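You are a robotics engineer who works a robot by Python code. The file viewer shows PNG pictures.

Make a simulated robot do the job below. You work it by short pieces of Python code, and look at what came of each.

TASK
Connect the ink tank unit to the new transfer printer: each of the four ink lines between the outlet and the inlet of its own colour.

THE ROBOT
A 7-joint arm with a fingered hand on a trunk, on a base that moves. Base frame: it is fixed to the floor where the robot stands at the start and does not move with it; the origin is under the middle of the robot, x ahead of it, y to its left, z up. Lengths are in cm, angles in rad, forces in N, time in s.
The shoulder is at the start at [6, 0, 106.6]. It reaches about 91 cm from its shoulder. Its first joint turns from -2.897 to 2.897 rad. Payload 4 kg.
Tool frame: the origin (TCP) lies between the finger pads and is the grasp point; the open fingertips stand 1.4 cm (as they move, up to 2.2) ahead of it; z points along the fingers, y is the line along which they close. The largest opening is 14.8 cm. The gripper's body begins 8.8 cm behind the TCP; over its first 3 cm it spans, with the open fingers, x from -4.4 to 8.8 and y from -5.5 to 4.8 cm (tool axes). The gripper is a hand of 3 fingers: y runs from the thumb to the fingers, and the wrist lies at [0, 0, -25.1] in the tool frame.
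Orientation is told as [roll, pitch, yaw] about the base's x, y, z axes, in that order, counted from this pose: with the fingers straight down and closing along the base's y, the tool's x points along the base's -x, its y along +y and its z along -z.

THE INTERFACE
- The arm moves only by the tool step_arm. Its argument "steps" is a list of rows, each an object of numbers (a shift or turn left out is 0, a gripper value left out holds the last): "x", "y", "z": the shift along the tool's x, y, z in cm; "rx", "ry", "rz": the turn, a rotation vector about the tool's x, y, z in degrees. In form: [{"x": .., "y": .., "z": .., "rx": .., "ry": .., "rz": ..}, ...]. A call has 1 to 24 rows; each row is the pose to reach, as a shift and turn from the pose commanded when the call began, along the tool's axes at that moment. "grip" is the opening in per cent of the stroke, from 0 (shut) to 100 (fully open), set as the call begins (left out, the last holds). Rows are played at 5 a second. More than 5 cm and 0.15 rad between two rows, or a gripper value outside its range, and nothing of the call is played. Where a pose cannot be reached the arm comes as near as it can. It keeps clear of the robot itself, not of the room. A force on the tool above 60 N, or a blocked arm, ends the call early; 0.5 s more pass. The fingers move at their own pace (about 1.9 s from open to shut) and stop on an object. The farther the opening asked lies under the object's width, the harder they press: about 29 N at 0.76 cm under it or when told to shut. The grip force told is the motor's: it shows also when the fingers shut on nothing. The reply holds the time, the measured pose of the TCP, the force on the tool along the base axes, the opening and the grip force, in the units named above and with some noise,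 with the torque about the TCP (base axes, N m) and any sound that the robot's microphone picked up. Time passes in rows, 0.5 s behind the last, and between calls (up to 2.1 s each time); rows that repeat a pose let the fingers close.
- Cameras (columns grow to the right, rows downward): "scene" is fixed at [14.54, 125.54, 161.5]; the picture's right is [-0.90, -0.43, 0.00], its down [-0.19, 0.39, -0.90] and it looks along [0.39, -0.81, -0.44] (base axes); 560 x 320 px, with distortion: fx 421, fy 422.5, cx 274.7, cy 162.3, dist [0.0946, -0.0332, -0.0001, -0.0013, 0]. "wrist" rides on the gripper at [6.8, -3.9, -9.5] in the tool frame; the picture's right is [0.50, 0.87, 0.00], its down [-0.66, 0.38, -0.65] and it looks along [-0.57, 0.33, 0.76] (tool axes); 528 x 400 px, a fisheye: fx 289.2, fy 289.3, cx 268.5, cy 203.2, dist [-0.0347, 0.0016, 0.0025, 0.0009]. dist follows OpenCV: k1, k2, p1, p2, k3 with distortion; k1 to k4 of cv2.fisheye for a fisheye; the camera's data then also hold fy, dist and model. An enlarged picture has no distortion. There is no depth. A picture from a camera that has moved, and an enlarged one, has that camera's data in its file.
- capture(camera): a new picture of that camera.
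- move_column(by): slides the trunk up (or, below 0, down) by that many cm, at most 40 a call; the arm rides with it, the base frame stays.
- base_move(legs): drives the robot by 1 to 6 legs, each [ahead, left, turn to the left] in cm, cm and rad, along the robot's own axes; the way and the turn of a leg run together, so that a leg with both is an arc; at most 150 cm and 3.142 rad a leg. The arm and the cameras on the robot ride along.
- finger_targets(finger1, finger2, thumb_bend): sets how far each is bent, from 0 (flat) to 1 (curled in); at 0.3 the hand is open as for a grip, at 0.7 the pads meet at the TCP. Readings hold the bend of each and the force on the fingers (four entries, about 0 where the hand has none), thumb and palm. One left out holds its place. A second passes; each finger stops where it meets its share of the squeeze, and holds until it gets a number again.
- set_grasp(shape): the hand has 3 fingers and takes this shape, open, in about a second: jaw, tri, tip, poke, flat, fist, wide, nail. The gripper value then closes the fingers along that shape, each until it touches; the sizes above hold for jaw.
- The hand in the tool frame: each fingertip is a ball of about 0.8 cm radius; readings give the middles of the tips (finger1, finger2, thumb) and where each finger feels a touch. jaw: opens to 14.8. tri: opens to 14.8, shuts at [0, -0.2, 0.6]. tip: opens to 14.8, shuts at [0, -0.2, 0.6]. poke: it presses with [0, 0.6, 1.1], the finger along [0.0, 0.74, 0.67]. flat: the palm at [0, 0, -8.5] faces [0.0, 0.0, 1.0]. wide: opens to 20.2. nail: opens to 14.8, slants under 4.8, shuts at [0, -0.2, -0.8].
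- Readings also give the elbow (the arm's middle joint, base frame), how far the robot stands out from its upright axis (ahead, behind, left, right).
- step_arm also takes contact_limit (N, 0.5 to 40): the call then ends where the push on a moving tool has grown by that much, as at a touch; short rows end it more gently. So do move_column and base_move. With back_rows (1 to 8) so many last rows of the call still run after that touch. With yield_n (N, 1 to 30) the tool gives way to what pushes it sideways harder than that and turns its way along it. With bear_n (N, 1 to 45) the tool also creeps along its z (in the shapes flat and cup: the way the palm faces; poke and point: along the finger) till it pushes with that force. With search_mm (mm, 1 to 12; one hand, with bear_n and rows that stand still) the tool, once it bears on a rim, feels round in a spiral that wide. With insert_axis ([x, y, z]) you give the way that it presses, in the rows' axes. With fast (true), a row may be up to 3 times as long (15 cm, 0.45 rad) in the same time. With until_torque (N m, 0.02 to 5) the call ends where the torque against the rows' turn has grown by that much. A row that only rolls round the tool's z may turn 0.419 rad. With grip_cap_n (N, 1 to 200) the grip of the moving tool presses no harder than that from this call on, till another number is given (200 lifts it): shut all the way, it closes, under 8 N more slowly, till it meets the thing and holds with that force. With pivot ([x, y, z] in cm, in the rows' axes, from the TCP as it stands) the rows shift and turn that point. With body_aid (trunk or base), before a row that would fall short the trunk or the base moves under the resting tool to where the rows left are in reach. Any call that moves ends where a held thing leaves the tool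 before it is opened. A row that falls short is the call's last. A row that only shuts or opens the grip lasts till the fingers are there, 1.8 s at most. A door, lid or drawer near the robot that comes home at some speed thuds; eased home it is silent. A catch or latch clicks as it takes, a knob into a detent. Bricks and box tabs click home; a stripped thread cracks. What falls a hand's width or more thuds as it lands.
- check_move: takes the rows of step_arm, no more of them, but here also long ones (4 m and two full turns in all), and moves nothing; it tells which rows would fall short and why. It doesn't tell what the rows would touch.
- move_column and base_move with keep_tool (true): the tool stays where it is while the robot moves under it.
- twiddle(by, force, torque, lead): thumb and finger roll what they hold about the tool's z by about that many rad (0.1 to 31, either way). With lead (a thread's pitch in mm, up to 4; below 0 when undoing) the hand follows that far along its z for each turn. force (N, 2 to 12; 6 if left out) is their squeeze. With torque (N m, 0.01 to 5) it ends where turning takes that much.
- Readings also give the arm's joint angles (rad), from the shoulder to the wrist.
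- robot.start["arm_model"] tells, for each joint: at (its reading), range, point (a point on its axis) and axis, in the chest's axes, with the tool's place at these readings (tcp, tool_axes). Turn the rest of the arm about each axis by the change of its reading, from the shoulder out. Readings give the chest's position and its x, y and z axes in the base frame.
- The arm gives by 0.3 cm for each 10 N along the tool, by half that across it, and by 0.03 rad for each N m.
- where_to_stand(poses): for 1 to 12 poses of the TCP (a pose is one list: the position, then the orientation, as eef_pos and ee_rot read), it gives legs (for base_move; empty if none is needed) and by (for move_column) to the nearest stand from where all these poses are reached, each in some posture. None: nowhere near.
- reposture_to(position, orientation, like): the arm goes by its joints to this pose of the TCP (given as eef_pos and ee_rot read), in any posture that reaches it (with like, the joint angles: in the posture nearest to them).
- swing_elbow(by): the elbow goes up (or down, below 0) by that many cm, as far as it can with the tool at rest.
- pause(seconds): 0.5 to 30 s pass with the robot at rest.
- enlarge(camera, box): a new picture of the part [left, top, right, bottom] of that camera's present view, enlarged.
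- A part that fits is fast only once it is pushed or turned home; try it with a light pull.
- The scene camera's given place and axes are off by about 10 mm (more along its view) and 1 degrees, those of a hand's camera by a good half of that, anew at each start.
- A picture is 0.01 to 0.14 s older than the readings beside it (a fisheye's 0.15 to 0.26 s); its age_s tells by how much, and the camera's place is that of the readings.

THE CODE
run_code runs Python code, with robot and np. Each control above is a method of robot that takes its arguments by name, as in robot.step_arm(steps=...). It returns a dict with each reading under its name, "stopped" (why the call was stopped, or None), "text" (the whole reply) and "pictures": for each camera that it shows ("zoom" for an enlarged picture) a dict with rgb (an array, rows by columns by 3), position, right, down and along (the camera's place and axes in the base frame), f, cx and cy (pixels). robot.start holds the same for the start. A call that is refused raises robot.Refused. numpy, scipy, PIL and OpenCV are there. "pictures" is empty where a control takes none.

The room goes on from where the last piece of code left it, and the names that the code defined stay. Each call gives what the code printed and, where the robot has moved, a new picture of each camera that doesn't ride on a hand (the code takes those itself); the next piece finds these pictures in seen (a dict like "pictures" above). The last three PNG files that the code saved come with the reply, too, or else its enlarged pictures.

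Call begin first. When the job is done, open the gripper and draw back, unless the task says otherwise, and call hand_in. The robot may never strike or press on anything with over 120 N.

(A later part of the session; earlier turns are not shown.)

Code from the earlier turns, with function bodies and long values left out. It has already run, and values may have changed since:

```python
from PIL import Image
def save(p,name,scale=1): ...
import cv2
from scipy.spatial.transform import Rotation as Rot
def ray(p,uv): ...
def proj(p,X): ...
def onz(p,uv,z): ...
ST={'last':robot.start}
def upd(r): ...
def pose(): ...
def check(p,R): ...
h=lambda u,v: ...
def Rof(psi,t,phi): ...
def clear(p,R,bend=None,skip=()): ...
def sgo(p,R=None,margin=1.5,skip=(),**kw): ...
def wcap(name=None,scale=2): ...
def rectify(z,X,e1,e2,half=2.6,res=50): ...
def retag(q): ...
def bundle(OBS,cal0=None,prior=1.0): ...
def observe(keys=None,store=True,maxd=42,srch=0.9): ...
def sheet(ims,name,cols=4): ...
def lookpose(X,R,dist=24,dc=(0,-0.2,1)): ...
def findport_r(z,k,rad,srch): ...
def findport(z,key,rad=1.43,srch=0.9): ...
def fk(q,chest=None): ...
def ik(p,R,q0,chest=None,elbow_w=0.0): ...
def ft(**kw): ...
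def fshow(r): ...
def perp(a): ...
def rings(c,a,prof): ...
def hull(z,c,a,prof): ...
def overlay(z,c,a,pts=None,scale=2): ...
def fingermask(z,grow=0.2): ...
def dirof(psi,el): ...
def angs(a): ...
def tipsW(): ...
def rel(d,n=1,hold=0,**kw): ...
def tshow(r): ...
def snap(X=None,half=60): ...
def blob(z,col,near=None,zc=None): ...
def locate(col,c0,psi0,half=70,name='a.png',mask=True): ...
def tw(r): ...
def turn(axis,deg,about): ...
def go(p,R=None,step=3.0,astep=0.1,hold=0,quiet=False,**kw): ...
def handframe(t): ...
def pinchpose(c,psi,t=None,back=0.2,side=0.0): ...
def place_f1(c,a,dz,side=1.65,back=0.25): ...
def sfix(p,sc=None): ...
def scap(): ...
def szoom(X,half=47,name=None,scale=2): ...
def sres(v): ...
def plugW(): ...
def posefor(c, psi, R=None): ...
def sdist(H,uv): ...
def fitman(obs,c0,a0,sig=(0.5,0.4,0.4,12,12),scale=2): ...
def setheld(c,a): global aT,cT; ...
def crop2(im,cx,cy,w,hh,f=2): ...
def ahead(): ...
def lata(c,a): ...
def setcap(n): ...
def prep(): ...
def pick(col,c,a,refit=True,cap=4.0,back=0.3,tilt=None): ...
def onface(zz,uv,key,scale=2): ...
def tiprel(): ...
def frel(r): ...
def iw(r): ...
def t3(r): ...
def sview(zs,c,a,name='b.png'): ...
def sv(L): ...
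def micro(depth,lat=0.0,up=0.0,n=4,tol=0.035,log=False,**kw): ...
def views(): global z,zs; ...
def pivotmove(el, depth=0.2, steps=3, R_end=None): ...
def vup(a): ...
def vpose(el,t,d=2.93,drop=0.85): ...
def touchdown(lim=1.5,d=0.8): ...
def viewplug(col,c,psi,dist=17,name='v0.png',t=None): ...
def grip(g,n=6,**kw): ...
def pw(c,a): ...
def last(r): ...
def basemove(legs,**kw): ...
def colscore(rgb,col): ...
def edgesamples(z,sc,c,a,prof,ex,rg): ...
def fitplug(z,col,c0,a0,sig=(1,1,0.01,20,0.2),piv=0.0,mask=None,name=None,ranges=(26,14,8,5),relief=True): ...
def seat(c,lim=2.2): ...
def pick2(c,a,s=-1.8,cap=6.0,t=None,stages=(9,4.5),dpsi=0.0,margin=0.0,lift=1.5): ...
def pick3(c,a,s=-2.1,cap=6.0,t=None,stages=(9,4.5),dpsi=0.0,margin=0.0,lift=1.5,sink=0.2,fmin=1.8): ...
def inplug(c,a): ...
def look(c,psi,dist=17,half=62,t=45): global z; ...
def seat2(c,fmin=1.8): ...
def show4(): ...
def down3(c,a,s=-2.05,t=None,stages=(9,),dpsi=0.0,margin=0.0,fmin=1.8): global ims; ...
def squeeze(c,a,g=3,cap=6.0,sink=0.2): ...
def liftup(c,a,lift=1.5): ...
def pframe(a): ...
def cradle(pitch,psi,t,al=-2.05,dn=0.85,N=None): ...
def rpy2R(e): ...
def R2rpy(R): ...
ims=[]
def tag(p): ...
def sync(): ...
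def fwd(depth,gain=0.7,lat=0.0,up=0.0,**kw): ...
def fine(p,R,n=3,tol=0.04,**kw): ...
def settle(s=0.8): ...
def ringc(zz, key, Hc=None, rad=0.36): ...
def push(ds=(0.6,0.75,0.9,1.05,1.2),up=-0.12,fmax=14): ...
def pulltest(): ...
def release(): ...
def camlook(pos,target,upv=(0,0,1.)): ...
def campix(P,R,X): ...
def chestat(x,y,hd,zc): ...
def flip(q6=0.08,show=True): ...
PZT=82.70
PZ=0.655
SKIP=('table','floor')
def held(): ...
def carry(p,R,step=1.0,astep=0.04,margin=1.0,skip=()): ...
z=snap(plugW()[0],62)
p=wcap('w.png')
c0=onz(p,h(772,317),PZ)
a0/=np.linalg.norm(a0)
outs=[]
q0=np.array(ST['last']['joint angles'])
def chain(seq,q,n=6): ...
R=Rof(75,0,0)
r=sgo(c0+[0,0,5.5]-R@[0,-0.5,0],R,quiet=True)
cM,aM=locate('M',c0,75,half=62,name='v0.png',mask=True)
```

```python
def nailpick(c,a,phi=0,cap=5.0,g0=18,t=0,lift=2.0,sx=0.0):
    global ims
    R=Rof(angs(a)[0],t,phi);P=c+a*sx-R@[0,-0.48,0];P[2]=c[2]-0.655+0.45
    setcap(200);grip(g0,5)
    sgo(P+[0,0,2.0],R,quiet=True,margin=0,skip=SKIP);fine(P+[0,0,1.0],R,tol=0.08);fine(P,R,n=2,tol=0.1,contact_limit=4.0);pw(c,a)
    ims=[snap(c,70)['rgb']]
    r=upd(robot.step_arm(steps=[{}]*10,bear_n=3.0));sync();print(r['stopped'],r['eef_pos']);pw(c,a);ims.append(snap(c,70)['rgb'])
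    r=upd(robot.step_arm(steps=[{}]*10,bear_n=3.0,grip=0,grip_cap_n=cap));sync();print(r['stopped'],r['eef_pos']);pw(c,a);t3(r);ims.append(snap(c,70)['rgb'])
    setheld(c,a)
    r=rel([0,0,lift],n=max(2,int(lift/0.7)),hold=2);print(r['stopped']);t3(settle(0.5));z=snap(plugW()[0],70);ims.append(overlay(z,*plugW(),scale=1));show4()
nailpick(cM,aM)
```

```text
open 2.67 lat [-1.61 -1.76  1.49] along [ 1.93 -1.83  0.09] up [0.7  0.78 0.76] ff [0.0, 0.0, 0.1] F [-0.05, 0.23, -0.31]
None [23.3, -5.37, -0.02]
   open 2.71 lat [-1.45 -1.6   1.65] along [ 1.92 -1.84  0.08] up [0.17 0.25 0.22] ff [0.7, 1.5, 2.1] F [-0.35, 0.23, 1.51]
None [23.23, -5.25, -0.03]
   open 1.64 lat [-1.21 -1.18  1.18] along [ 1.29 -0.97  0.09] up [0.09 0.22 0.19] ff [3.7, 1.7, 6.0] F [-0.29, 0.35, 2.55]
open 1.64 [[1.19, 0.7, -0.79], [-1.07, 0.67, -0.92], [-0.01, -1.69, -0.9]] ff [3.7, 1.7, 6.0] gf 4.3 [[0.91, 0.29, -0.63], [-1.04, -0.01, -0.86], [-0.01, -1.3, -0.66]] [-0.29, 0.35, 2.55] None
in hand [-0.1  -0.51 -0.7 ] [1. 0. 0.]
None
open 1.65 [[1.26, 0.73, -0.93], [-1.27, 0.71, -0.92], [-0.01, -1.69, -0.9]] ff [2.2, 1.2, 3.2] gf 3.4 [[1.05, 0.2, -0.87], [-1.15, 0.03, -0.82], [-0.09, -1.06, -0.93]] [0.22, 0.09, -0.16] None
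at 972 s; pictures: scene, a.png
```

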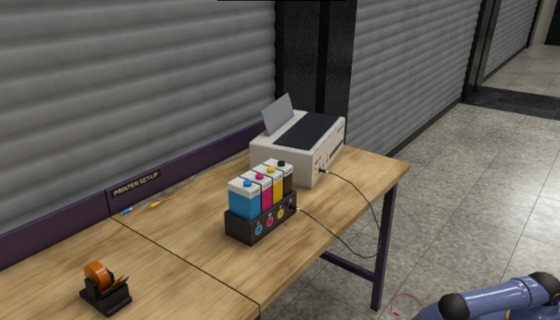

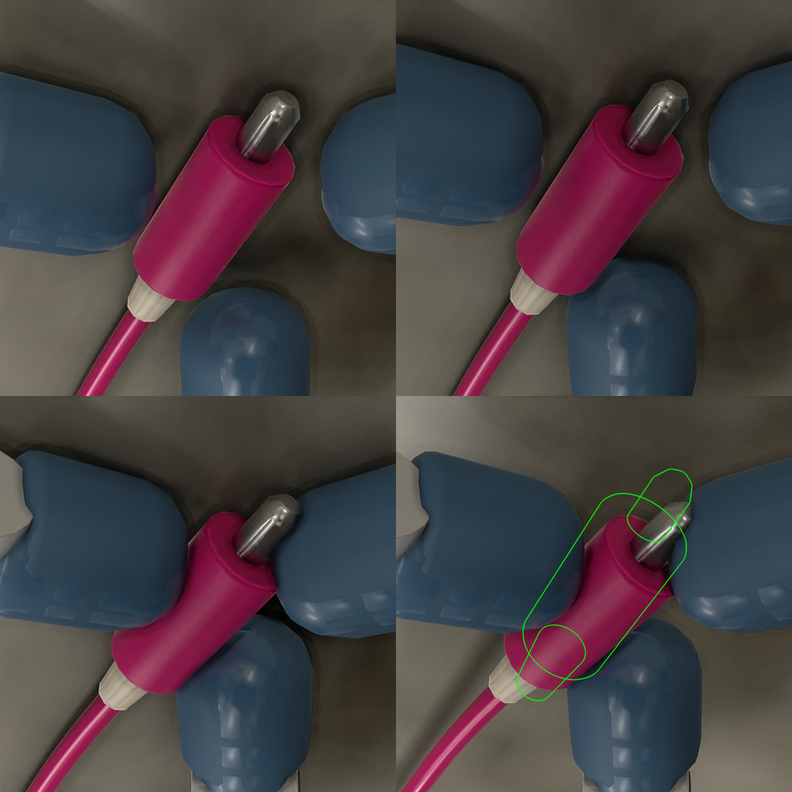

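```python
grip(0,5,grip_cap_n=7);t3(settle(0.5))
def held(lim=0.8):
    r=ST['last'];f=r['finger forces'];print('  held?',[f[i] for i in (0,1,4)],r.get('touch'),np.round(r['eef_pos'],1),np.round(r['joint angles'],2));return sum(f[i] for i in (0,1,4))>3*lim
for P_,R_ in [([22.5,-7,7],Rof(75,15,0)),([22.5,-9,13],Rof(72,32,0)),([22.5,-11,20],Rof(65,48,0))]:
    carry(P_,R_,skip=('floor',),astep=0.05)
settle(0.4);z=snap(plugW()[0],90);Image.fromarray(overlay(z,*plugW())).resize((704,704)).save('v0.png')
```

```text
open 1.54 [[1.26, 0.73, -0.93], [-1.19, 0.75, -0.86], [-0.02, -1.59, -0.9]] ff [3.5, 2.2, 4.9] gf 4.7 [[0.88, 0.1, -0.78], [-1.08, 0.0, -0.9], [-0.05, -1.01, -0.77]] [-0.24, 0.09, -0.5] None
  held? [3.7, 2.0, 4.7] [[1.04, 0.19, -0.81], [-1.11, 0.0, -0.95], [0.02, -1.03, -0.81]] [22.6 -6.9  6.9] [-0.46  1.34 -0.43  1.84  1.89  0.64 -1.14]
  held? [3.6, 2.1, 4.7] [[1.05, 0.24, -0.82], [-1.07, -0.05, -0.91], [-0.09, -1.01, -0.91]] [22.5 -9.  13. ] [-0.27  1.25 -0.45  2.01  1.97  0.98 -1.41]
  held? [3.8, 2.7, 5.7] [[1.0, 0.22, -0.84], [-1.08, -0.01, -0.95], [-0.1, -1.02, -0.86]] [ 22.7 -11.1  19.9] [-0.07  1.17 -0.44  2.13  1.95  1.25 -1.52]
Traceback (most recent call last):
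  File "code137", line 6, in <module>
    settle(0.4);z=snap(plugW()[0],90);Image.fromarray(overlay(z,*plugW())).resize((704,704)).save('v0.png')
    ~~~~~~^^^^^
  File "code116", line 19, in settle
    r=upd(robot.pause(seconds=s));sync();return r
          ~~~~~~~~~~~^^^^^^^^^^^
Refused: 0.4 is not a number from 0.5 to 30
at 980 s; pictures: scene
```

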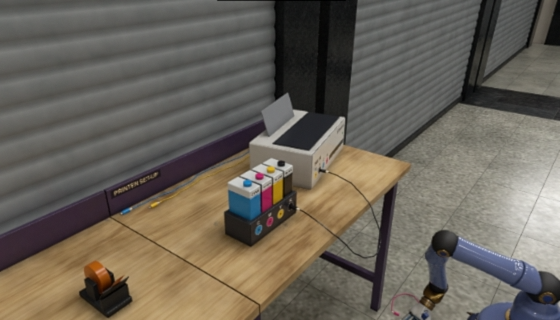

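```python
r=basemove([[-12,0,0]],keep_tool=True);held()
carry([22,-15,32],Rof(45,65,0),astep=0.05);carry([22,-18,48],Rof(25,80,0),astep=0.05)
settle(0.5);z=snap(plugW()[0],90);Image.fromarray(overlay(z,*plugW())).resize((704,704)).save('v0.png')
```

```text
base [-34.35, -20.52, 0.093] [-34.58, -20.95, 56.48] None [22.78, -11.12, 19.75]
  held? [4.8, 3.2, 6.5] [[0.92, 0.24, -0.85], [-1.19, 0.04, -0.82], [-0.07, -0.99, -0.9]] [ 22.8 -11.1  19.8] [-0.09  1.22 -0.45  1.73  1.84  1.15 -1.14]
  held? [4.5, 3.2, 6.4] [[0.92, 0.14, -0.87], [-1.1, -0.01, -0.92], [-0.05, -0.98, -0.91]] [ 22.2 -15.   32. ] [ 0.04  0.96 -0.4   2.12  2.11  1.36 -1.3 ]
  held? [4.5, 3.3, 6.3] [[1.0, 0.22, -0.89], [-1.05, -0.03, -0.87], [-0.15, -1.0, -0.95]] [ 21.9 -18.1  48.1] [ 0.03  0.56 -0.38  2.44  2.41  1.39 -1.3 ]
at 990 s; pictures: scene, v0.png
```

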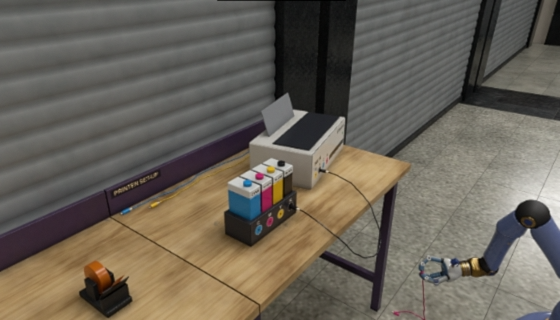

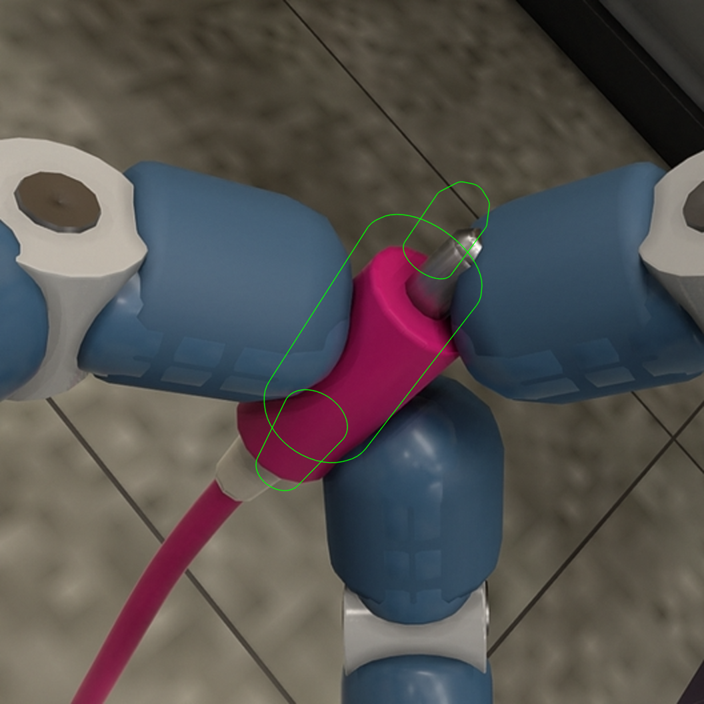

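```python
r=upd(robot.move_column(by=30));print(r['stopped']);assert held()
r=upd(robot.move_column(by=28));print(r['stopped']);assert held()
carry([22,-18,130],Rof(15,92,0),step=2.0,astep=0.05)
settle(0.5);z=snap(plugW()[0],90);Image.fromarray(overlay(z,*plugW())).resize((704,704)).save('v0.png')
```

```text
None
  held? [4.5, 3.3, 6.4] [[0.92, 0.24, -0.9], [-1.1, -0.03, -0.9], [-0.13, -1.03, -0.94]] [ 21.9 -18.1  77.9] [ 0.01  0.57 -0.4   2.44  2.42  1.4  -1.29]
None
  held? [4.9, 4.1, 7.5] [[0.98, 0.3, -0.92], [-1.11, 0.03, -0.84], [-0.14, -0.97, -0.81]] [ 22.  -17.9 106. ] [ 0.01  0.56 -0.39  2.44  2.41  1.4  -1.29]
  held? [4.5, 3.9, 7.2] [[0.98, 0.17, -0.77], [-1.13, 0.03, -0.92], [-0.18, -0.99, -0.95]] [ 22.  -18.1 129.9] [-0.12 -0.11 -0.35  2.41  2.6   0.84 -1.21]
at 1004 s; pictures: scene, v0.png
```

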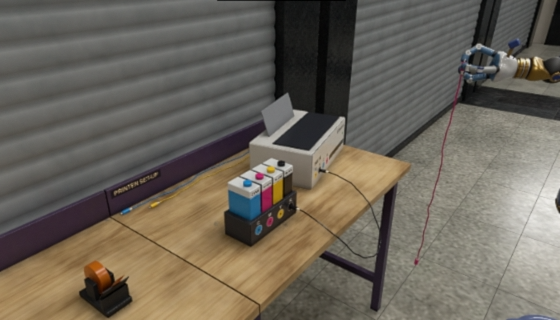

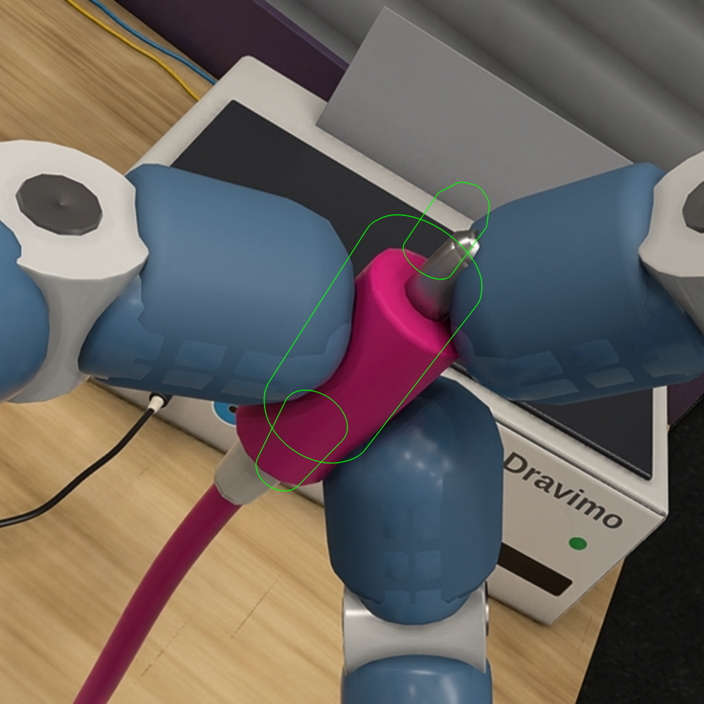

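```python
sc=sfix(seen['scene']);o,d=ray(sc,(416,264));P,R=pose()
t=((P[:2]-o[:2])@d[:2])/(d[:2]@d[:2]);print('B at',o+d*t,'hand',P)
im=cv2.resize(np.asarray(seen['scene']['rgb']).astype(np.uint8),None,fx=2,fy=2,interpolation=cv2.INTER_CUBIC)
for x in range(50,121,10):
    for y in range(30,101,10):
        u=proj(sc,[[x,y,82.05]])[0]*2;cv2.circle(im,(int(u[0]),int(u[1])),2,(255,0,0),-1)
        if x in(60,80,100) and y%20==0: cv2.putText(im,'%d,%d'%(x,y),(int(u[0])+3,int(u[1])-3),0,0.4,(255,255,255))
Image.fromarray(im).save('a.png')
q=np.array(ST['last']['joint angles'])
chain([([22,-18,172],Rof(10,105,0),None),([76,56,172],Rof(0,105,0),(20,62,-0.1,115)),([82,55,168],Rof(0,100,0),None),([66,58,140],Rof(0,80,0),(12,60,-0.1,115)),([75,60,105],Rof(10,50,0),None),([66,45,83],Rof(35,0,0),(12,55,-0.1,110))],q)
```

```text
B at [ 23.86 -17.9   51.88] hand [ 21.97 -18.03 129.89]
   [ 22. -18. 172.] [-1.24 -0.31 -0.92  1.25  2.39 -0.26 -1.14] 0.0 elbow [-28. -29. 147.]
   [ 76.  56. 172.] [-1.14 -0.3  -0.83  1.3   2.36 -0.23 -1.08] 0.0 elbow [ 25.  54. 148.]
   [ 82.  55. 168.] [-1.61 -0.27 -1.3   1.22  2.46 -0.25 -1.19] 0.0 elbow [ 29.  53. 148.]
   [ 66.  58. 140.] [-0.07 -0.38 -0.02  2.16  2.27  0.06 -0.72] 0.0 elbow [  9.  60. 148.]
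   [ 75.  60. 105.] [ 0.03  0.38  0.07  2.12  2.47  0.27 -1.09] 0.0 elbow [ 34.  58. 145.]
   [66. 45. 83.] [ 0.61  0.93  0.74  1.7   2.33 -0.84 -1.78] 0.0 elbow [ 41.  38. 128.]
at 1004 s; pictures: a.png
```

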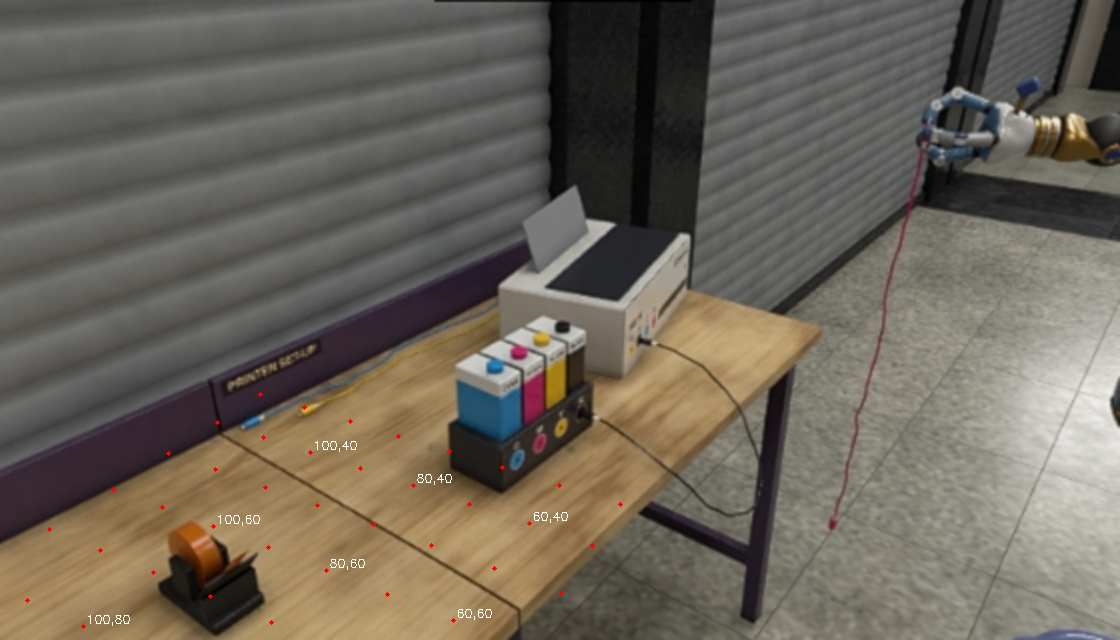

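```python
print(check([24,-18,169],Rof(8,105,0)))
carry([24,-18,169],Rof(8,105,0),step=2.0,astep=0.05)
def basegoto(x,y,hd,**kw):
    bx,by,bh=ST['last']['robot x, y, heading'];d=Rot.from_euler('z',-bh).as_matrix()[:2,:2]@np.array([x-bx,y-by])
    legs=[[d[0],d[1],0]] if np.hypot(*d)>0.5 else []
    if abs(hd-bh)>0.02: legs.append([0,0,hd-bh])
    return basemove(legs,**kw)
r=basegoto(-30,58,-0.05);assert held()
```

```text
every row is in reach
fingertips at the last pose, as now bent (base frame): [[23.0, -18.8, 170.0], [23.6, -18.7, 167.7], [23.0, -16.6, 168.8]]
  held? [3.9, 3.7, 6.9] [[1.04, 0.12, -0.8], [-1.14, 0.02, -0.91], [-0.09, -1.03, -0.85]] [ 24. -18. 169.] [-1.16 -0.27 -0.93  1.34  2.18 -0.17 -0.88]
base [-31.2, 58.87, -0.024] [-31.23, 58.74, 114.5] None [27.34, 54.59, 168.97]
  held? [3.8, 4.2, 7.1] [[0.94, 0.02, -0.67], [-1.06, -0.02, -0.89], [-0.02, -1.04, -0.88]] [ 27.3  54.6 169. ] [-1.16 -0.27 -0.93  1.35  2.18 -0.16 -0.88]
at 1016 s; pictures: scene
```

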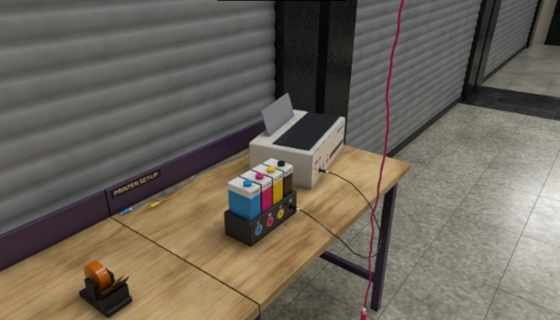

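```python
r=basegoto(21,58,-0.05);assert held()
print(check([90,57,166],Rof(0,100,0)))
carry([90,57,166],Rof(0,100,0),step=1.0,astep=0.05);settle(1.0)
z=snap(plugW()[0],90);Image.fromarray(overlay(z,*plugW())).resize((704,704)).save('v0.png')
def scap2(name='s.png',box=None):
    p=sfix(robot.capture(camera='scene')['pictures']['scene']);save(p,name,2);return p
sc=scap2()
```

```text
base [21.07, 57.66, -0.048] [20.98, 58.12, 114.4] None [79.23, 52.37, 169.01]
  held? [1.8, 3.5, 5.0] [[1.09, -0.01, -0.47], [-1.14, 0.12, -0.93], [-0.09, -1.0, -0.93]] [ 79.2  52.4 169. ] [-1.16 -0.27 -0.93  1.35  2.18 -0.16 -0.88]
every row is in reach
fingertips at the last pose, as now bent (base frame): [[89.0, 56.4, 167.1], [89.5, 56.3, 164.8], [89.3, 58.5, 165.9]]
  held? [1.9, 3.6, 5.0] [[1.11, 0.02, -0.47], [-1.07, 0.12, -0.95], [-0.04, -0.99, -0.99]] [ 90.1  56.8 166.2] [-2.4  -0.3  -2.02  1.04  2.05 -0.29 -0.83]
at 1036 s; pictures: scene, v0.png, s.png
```

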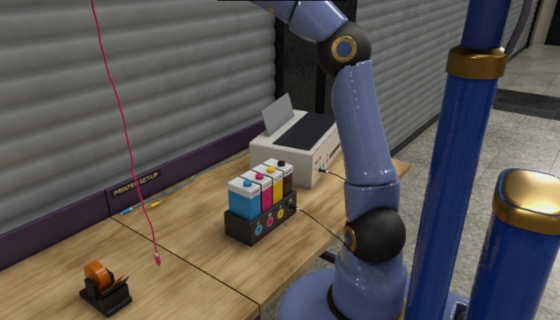

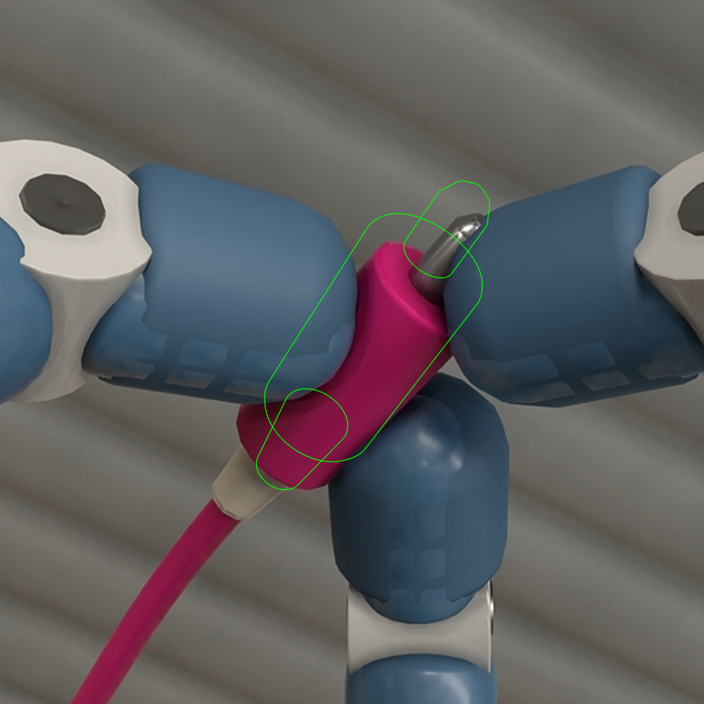

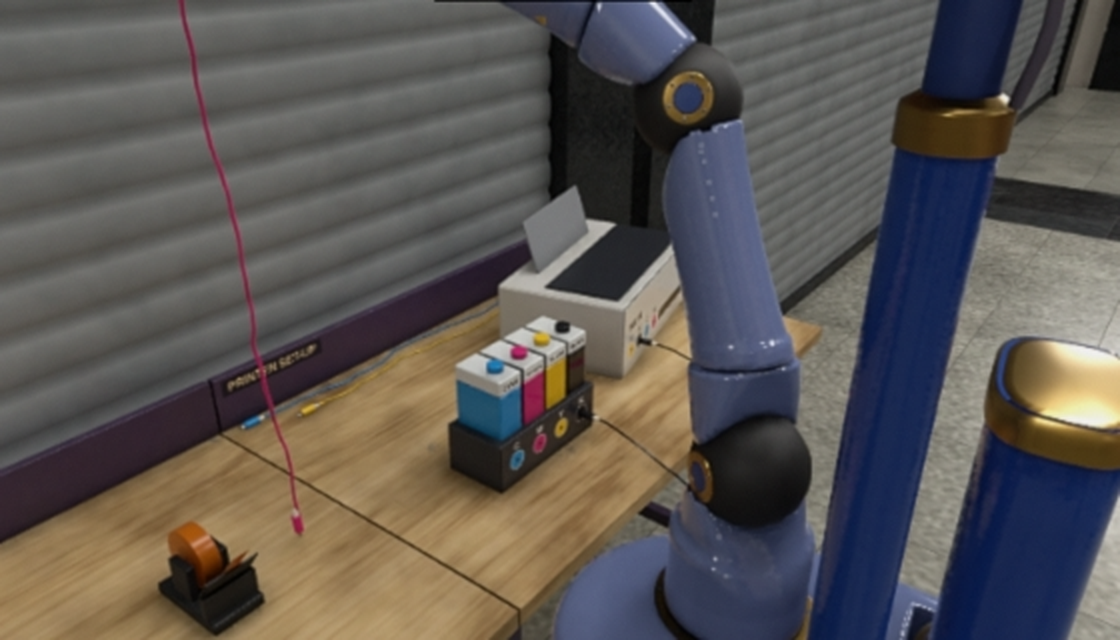

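```python
WP=[(90,57,162,98),(76,60,151,80),(64,62,139,52),(58,57,129,30),(58,49,120,15),(66,45,111,8),(79,44.5,98,3),(86,44.5,89,0)]
for x,y,zz_,t in WP:
    R=Rof(0,t,0);txt=check([x,y,zz_],R)
    if 'every row' not in txt: print(txt);break
    r=sgo([x,y,zz_],R,step=2.0,astep=0.09,quiet=True);
    if not held() or r['short']:break
sc=scap2()
```

```text
held? [1.9, 3.5, 4.9] [[1.06, -0.05, -0.46], [-1.14, 0.08, -0.86], [-0.07, -0.99, -0.82]] [ 90.   57.  161.8] [-2.31 -0.21 -2.06  1.22  2.02 -0.18 -0.67]
  held? [2.3, 3.8, 5.6] [[1.16, 0.0, -0.38], [-0.98, 0.11, -0.75], [-0.14, -0.98, -0.82]] [ 76.2  60.  151. ] [-1.   -0.4  -0.54  1.76  2.02 -0.52 -0.66]
  held? [3.5, 3.1, 5.1] [[0.96, 0.01, -0.43], [-1.0, 0.1, -0.61], [-0.12, -1.05, -0.75]] [ 63.8  62.  139. ] [-1.07 -0.6  -0.36  1.92  2.35 -1.08 -0.81]
  held? [3.5, 3.2, 5.4] [[1.18, 0.03, -0.36], [-1.07, 0.12, -0.62], [-0.05, -1.05, -0.76]] [ 58.1  56.8 128.9] [-1.09 -0.7  -0.51  2.04  2.53 -1.29 -0.96]
  held? [3.4, 3.3, 5.3] [[1.11, 0.03, -0.42], [-1.04, 0.2, -0.62], [-0.1, -1.02, -0.77]] [ 57.8  49.  120.1] [-1.16 -0.7  -0.87  2.08  2.53 -1.31 -1.19]
  held? [3.2, 4.8, 6.5] [[0.93, -0.01, -0.39], [-1.03, 0.04, -0.45], [-0.25, -0.91, -0.83]] [ 66.3  45.1 111. ] [-1.67 -0.64 -1.54  1.92  2.44 -1.17 -1.27]
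  held? [3.4, 5.0, 6.5] [[1.02, 0.05, -0.41], [-1.04, 0.06, -0.53], [-0.03, -0.95, -0.79]] [79.  44.3 98. ] [-2.27 -1.   -2.01  1.5   2.19 -1.2  -1.22]
  held? [3.4, 5.0, 6.6] [[0.99, 0.01, -0.45], [-1.12, 0.06, -0.46], [-0.09, -0.99, -0.81]] [86.2 44.6 89.2] [-2.53 -1.28 -2.12  1.07  2.12 -1.26 -1.33]
at 1055 s; pictures: scene, s.png
```

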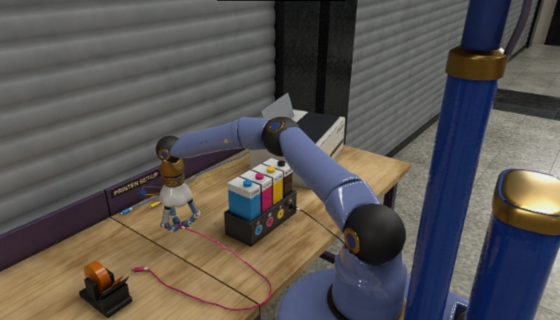

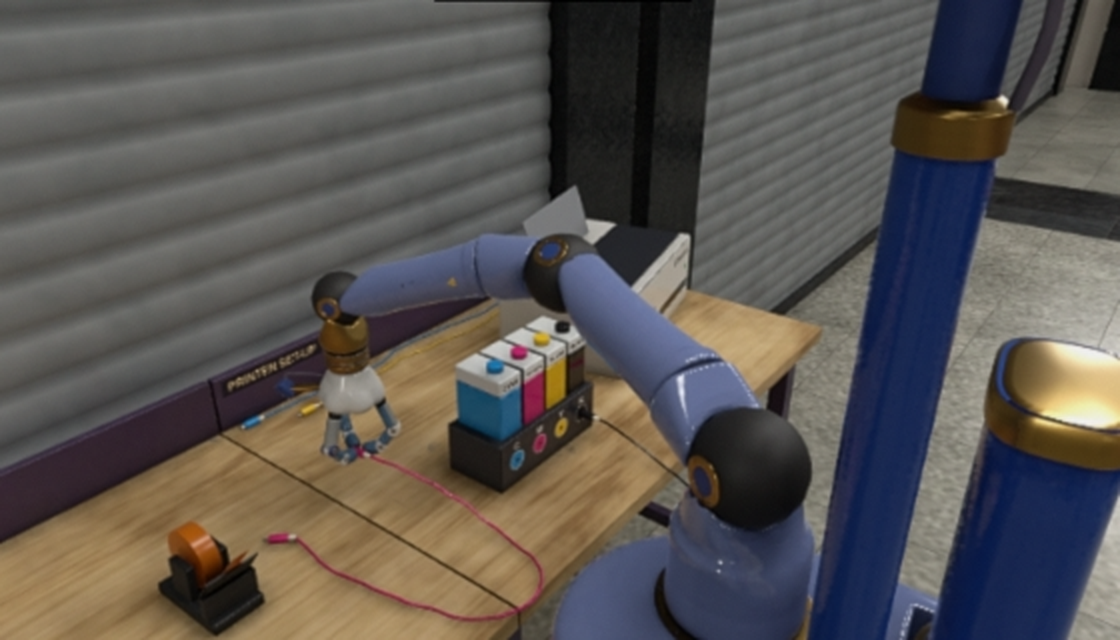

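```python
PZ=PZT
r=rel([2.0,0,0],n=3,hold=1);r=upd(robot.move_column(by=-5.5));sync();print(pose()[0]);held()
r=rel([0,0,-(pose()[0][2]-82.05)],n=12,contact_limit=2.0);print(r['stopped']);sync();print(pose()[0])
grip(20,6,grip_cap_n=200);r=rel([0,0,7],n=7,hold=1);settle(0.6);p=wcap('w.png');sc=scap2();print(ST['last']['joint angles'])
```

```text
[87.96 44.59 83.65]
  held? [3.4, 5.0, 6.4] [[1.09, 0.03, -0.41], [-0.95, 0.04, -0.46], [0.0, -1.03, -0.8]] [88.  44.6 83.7] [-2.61 -1.32 -2.15  0.91  2.14 -1.3  -1.39]
stopped in row 12: the force on the tool changed by as much as was asked; the commanded pose now lies on the row's line, as far along as the tool got
[87.78 44.51 82.19]
[-2.594, -1.255, -2.075, 0.897, 2.136, -1.403, -1.396]
at 1065 s; pictures: scene, w.png, s.png
```

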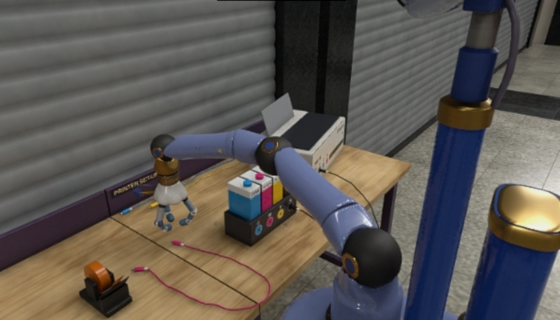

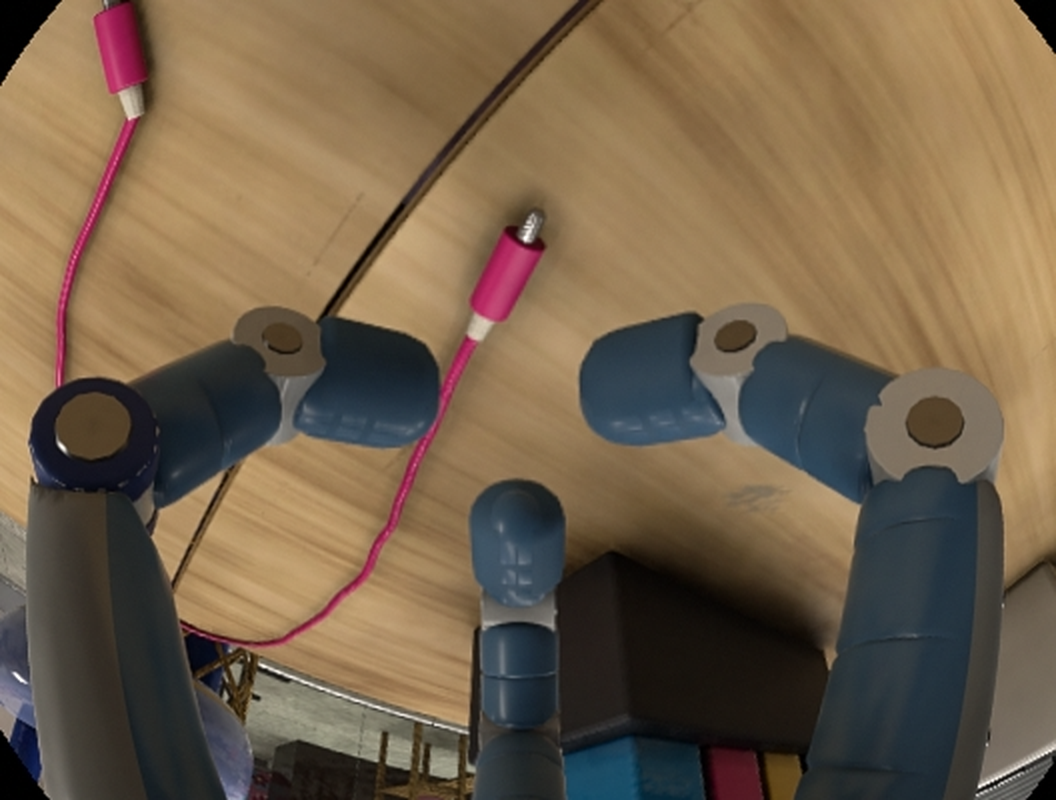

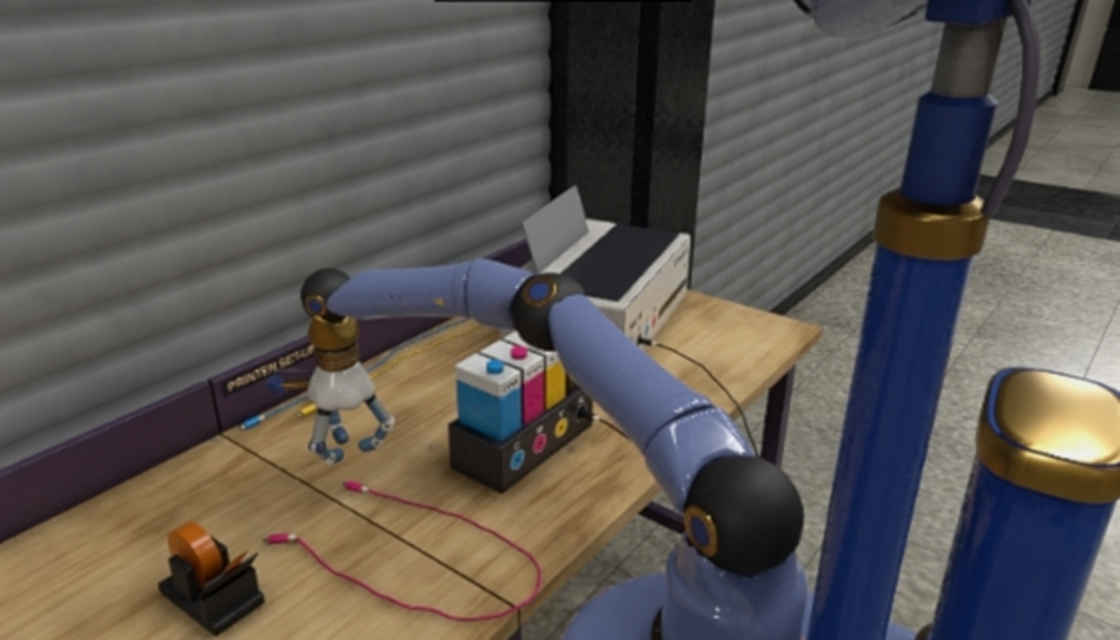

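```python
cA=onz(p,h(507,275),PZ);aA=cA-onz(p,h(478,330),PZ);aA/=np.linalg.norm(aA);cB=onz(p,h(121,48),PZ);aB=cB-onz(p,h(134,105),PZ);aB/=np.linalg.norm(aB);print(cA,angs(aA),cB,angs(aB))
r=sgo([80,50,110],Rof(0,20,-20),quiet=True);r=upd(robot.set_grasp(shape='tip'));grip(16,8)
r=sgo([78,55,128],Rof(0,70,-70),quiet=True);q=np.array(r['joint angles']);print(q,r['short'])
P,R=pose();Rn=Rof(0,70,-90)
for like in ([0,0,0,2.1,0,-0.2,-2.1],):
    q2,e,pts=ik(P,Rn,np.array(like,float));print(q2,e)
    sw=np.array([fk(q+(q2-q)*s)[0] for s in np.linspace(0,1,9)]);print(sw)
```

```text
[87.5  44.68 82.7 ] [2.89 0.  ] [89.62 58.55 82.7 ] [33.45  0.  ]
[-0.59 -0.28 -0.51  2.09  2.18 -0.11  0.5 ] False
[-0.41 -0.26 -0.37  2.09 -0.44  0.08 -2.79] 0.00019906895081085502
[[ 78.    55.24 128.2 ]
 [ 78.32  55.11 129.18]
 [ 78.53  55.35 129.92]
 [ 78.62  55.79 130.3 ]
 [ 78.6   56.25 130.28]
 [ 78.49  56.52 129.92]
 [ 78.33  56.47 129.34]
 [ 78.16  56.02 128.71]
 [ 78.02  55.19 128.23]]
at 1076 s; pictures: scene
```

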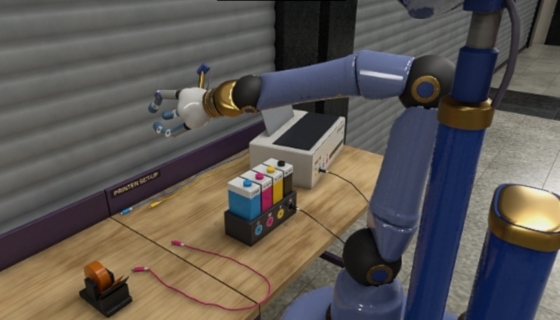

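```python
q2,e,pts=ik(P,Rn,np.array([-0.4,-0.26,-0.37,2.09,-0.9,0.05,-2.3]));print(q2)
r=upd(robot.reposture_to(position=[float(x) for x in P],orientation=[float(x) for x in R2rpy(Rn)],like=[float(x) for x in q2]));print(r['joint angles'],r['stopped'])
r=basegoto(8,44,0)
R=Rof(3,48,-90);r=sgo([76,45,105],R,quiet=True);print(r['joint angles'],r['short'])
look(cA,3,t=48);print(ST['last']['joint angles']);cM,aM=locate('M',cA,3,half=62,name='v0.png',mask=False)
```

```text
[-0.56 -0.28 -0.49  2.09 -0.86  0.11 -2.39]
[-0.571, -0.278, -0.499, 2.094, -0.89, 0.103, -2.372] None
base [8.13, 44.78, -0.006] [8.03, 44.37, 108.73] None [65.14, 44.0, 128.19]
[-2.538, -0.478, -2.382, 1.861, -1.374, 0.246, -1.99] False
[-2.499, -1.152, -2.175, 1.648, -2.211, 0.557, -1.625]
fit [87.45 44.68 82.7 ] [3.45 0.  ] dx [-0.25 -0.01 -0.    5.48  0.  ] n [97, 20] med 1.24
at 1086 s; pictures: scene, v1.png, v0.png
```

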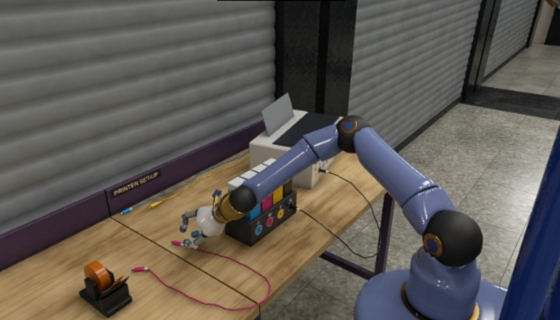

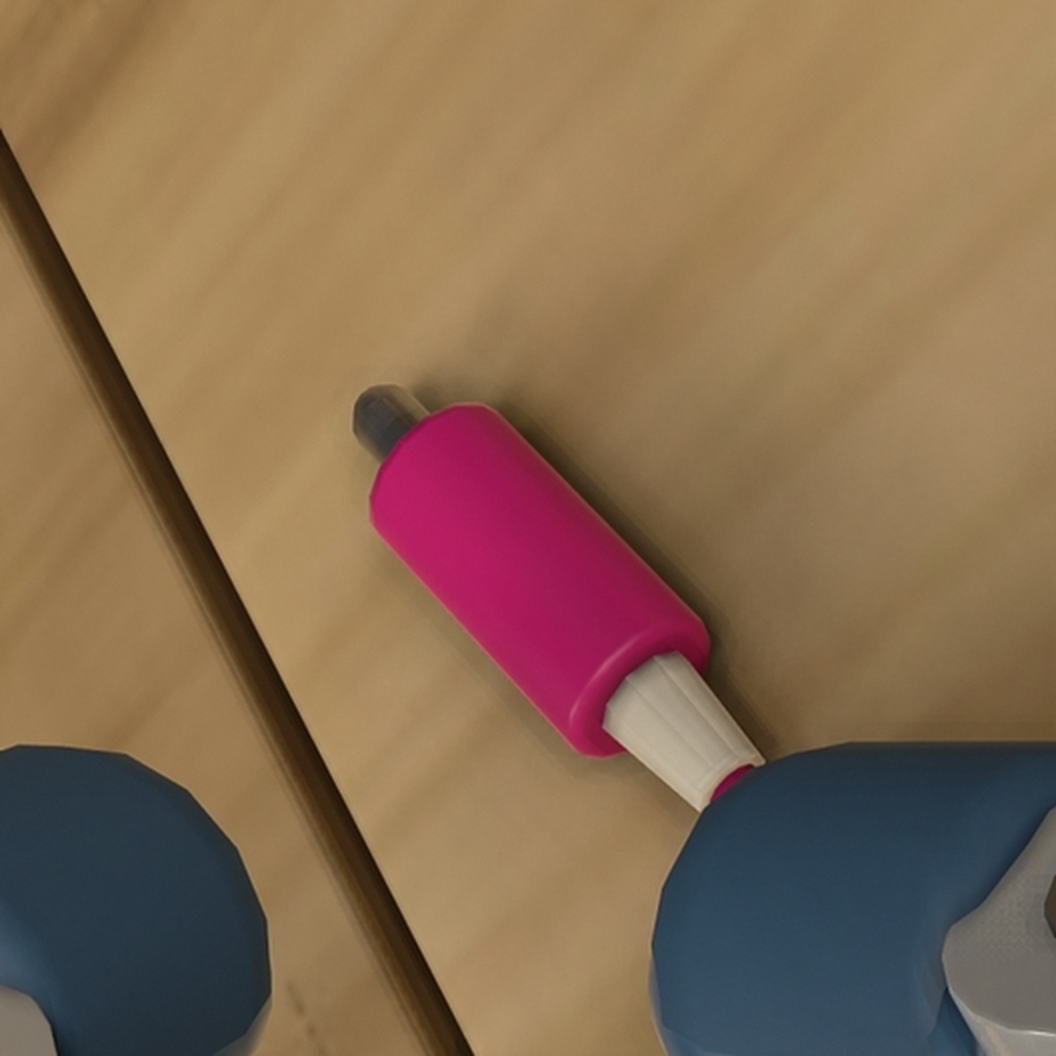

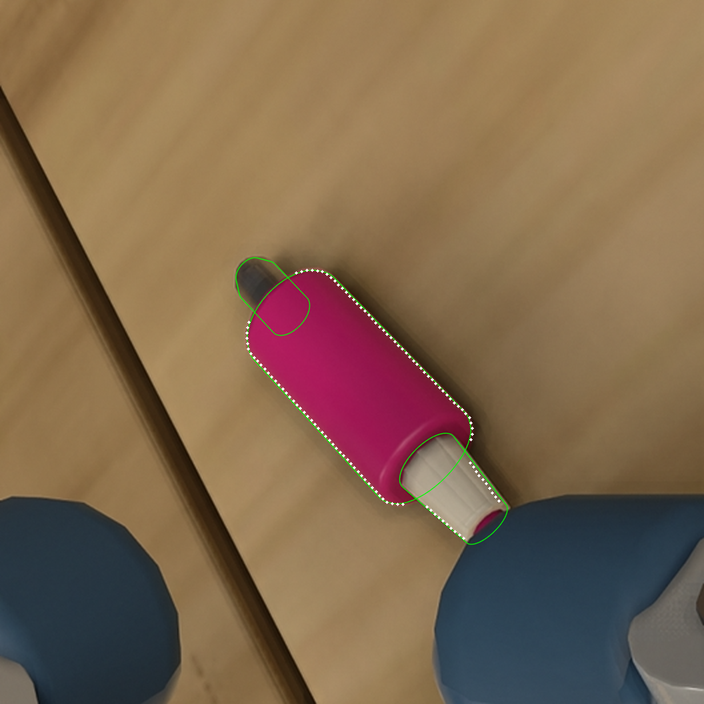

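```python
def repost(p,R,like,maxdev=16,do=True):
    q=np.array(ST['last']['joint angles']);P0_,R0_=pose();p=np.array(p,float);q2,e,pts=ik(p,R,np.array(like,float))
    F=[fk(q+(q2-q)*s) for s in np.linspace(0,1,13)];dev=max(np.linalg.norm(f[0]-(P0_+(p-P0_)*s)) for f,s in zip(F,np.linspace(0,1,13)));cl=min(clear(f[0],f[1]) for f in F)
    print('q',q,'->',q2,round(e,2),'dev',round(dev,1),'clear',cl)
    if do:
        assert dev<maxdev and cl[0]>4 and e<0.1
        r=upd(robot.reposture_to(position=[float(x) for x in p],orientation=[float(x) for x in R2rpy(R)],like=[float(x) for x in q2]));print(r['joint angles'],r['stopped']);return r
r=sgo([75,46,100],Rof(3,48,-90),quiet=True);r=sgo([66,46,118],Rof(3,58,-90),quiet=True);print(r['joint angles'])
repost([72,46,108],Rof(3,55,-90),[-0.4,0.4,-0.5,2.0,-0.3,-0.3,-2.2],do=False)
```

```text
[-1.491, -0.398, -1.203, 2.126, -1.408, 0.41, -1.943]
q [-1.49 -0.4  -1.2   2.13 -1.41  0.41 -1.94] -> [-0.34  0.23 -0.35  2.07 -0.74 -0.15 -2.38] 0.0 dev 5.9 clear (7.52, 'bottles', 8)
at 1090 s; pictures: scene
```

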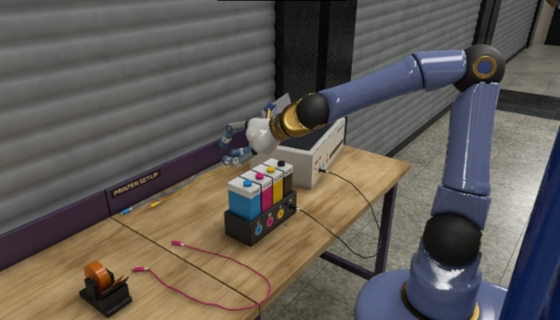

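```python
repost([72,46,108],Rof(3,55,-90),[-0.4,0.4,-0.5,2.0,-0.3,-0.3,-2.2])
r=sgo([78,45.5,96],Rof(3,50,-90),quiet=True);print(r['joint angles'])
look(cM,3,t=48);print(ST['last']['joint angles']);cM,aM=locate('M',cM,3,half=62,name='v0.png',mask=False)
down3(cM,aM,s=-1.85,t=48,stages=(7,));squeeze(cM,aM,3);liftup(cM,aM,1.2);print(ST['last']['joint angles'])
```

```text
q [-1.49 -0.4  -1.2   2.13 -1.41  0.41 -1.94] -> [-0.34  0.23 -0.35  2.07 -0.74 -0.15 -2.38] 0.0 dev 5.9 clear (7.52, 'bottles', 8)
[-0.396, 0.234, -0.419, 2.07, -0.801, -0.154, -2.306] None
[-0.288, 0.607, -0.351, 1.883, -0.681, -0.271, -2.367]
[-0.206, 0.88, -0.298, 1.649, -0.712, -0.293, -2.311]
fit [87.47 44.55 82.7 ] [3.47 0.  ] dx [-0.22 -0.03 -0.    4.35  0.  ] n [97, 20] med 1.25
   open 2.4 lat [-1.71  1.7   0.  ] along [-2.16 -2.12 -0.18] up [0.6  0.61 2.91] ff [0.1, 0.0, 0.1] F [0.03, 0.01, -0.02]
   open 2.29 lat [-1.85  1.62 -0.15] along [-2.12 -1.99 -0.17] up [0.24 0.3  2.43] ff [1.0, 1.4, 0.0] F [-0.55, -0.1, 2.7]
   open 1.09 lat [-1.27  0.94 -0.21] along [-1.91 -1.84 -0.52] up [0.14 0.1  1.63] ff [1.7, 1.1, 0.0] F [0.56, -0.15, 2.18]
   open 0.88 lat [-0.75  1.09  0.21] along [-1.68 -1.66 -0.95] up [0.34 0.38 1.28] ff [3.7, 3.6, 2.1] F [-0.51, -0.28, 0.69]
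   bend [0.7, 0.7, 0.68] 5.5 [[0.28, 0.34, 0.58], [-0.3, 0.4, 0.59], [0.03, -0.29, 0.75]]
in hand [ 0.14 -0.5   1.94] [-0.   -0.67  0.74]
open 0.88 [[0.9, 0.37, 0.47], [-0.94, 0.33, 0.45], [-0.06, -0.81, 0.38]] ff [3.7, 3.6, 0.1] gf 5.8 [[0.25, 0.33, 0.61], [-0.29, 0.4, 0.59], None] [0.05, 0.27, 0.0] None
[-0.152, 1.0, -0.251, 1.484, -0.771, -0.255, -2.258]
at 1114 s; pictures: scene, v1.png, v0.png, a.png
```

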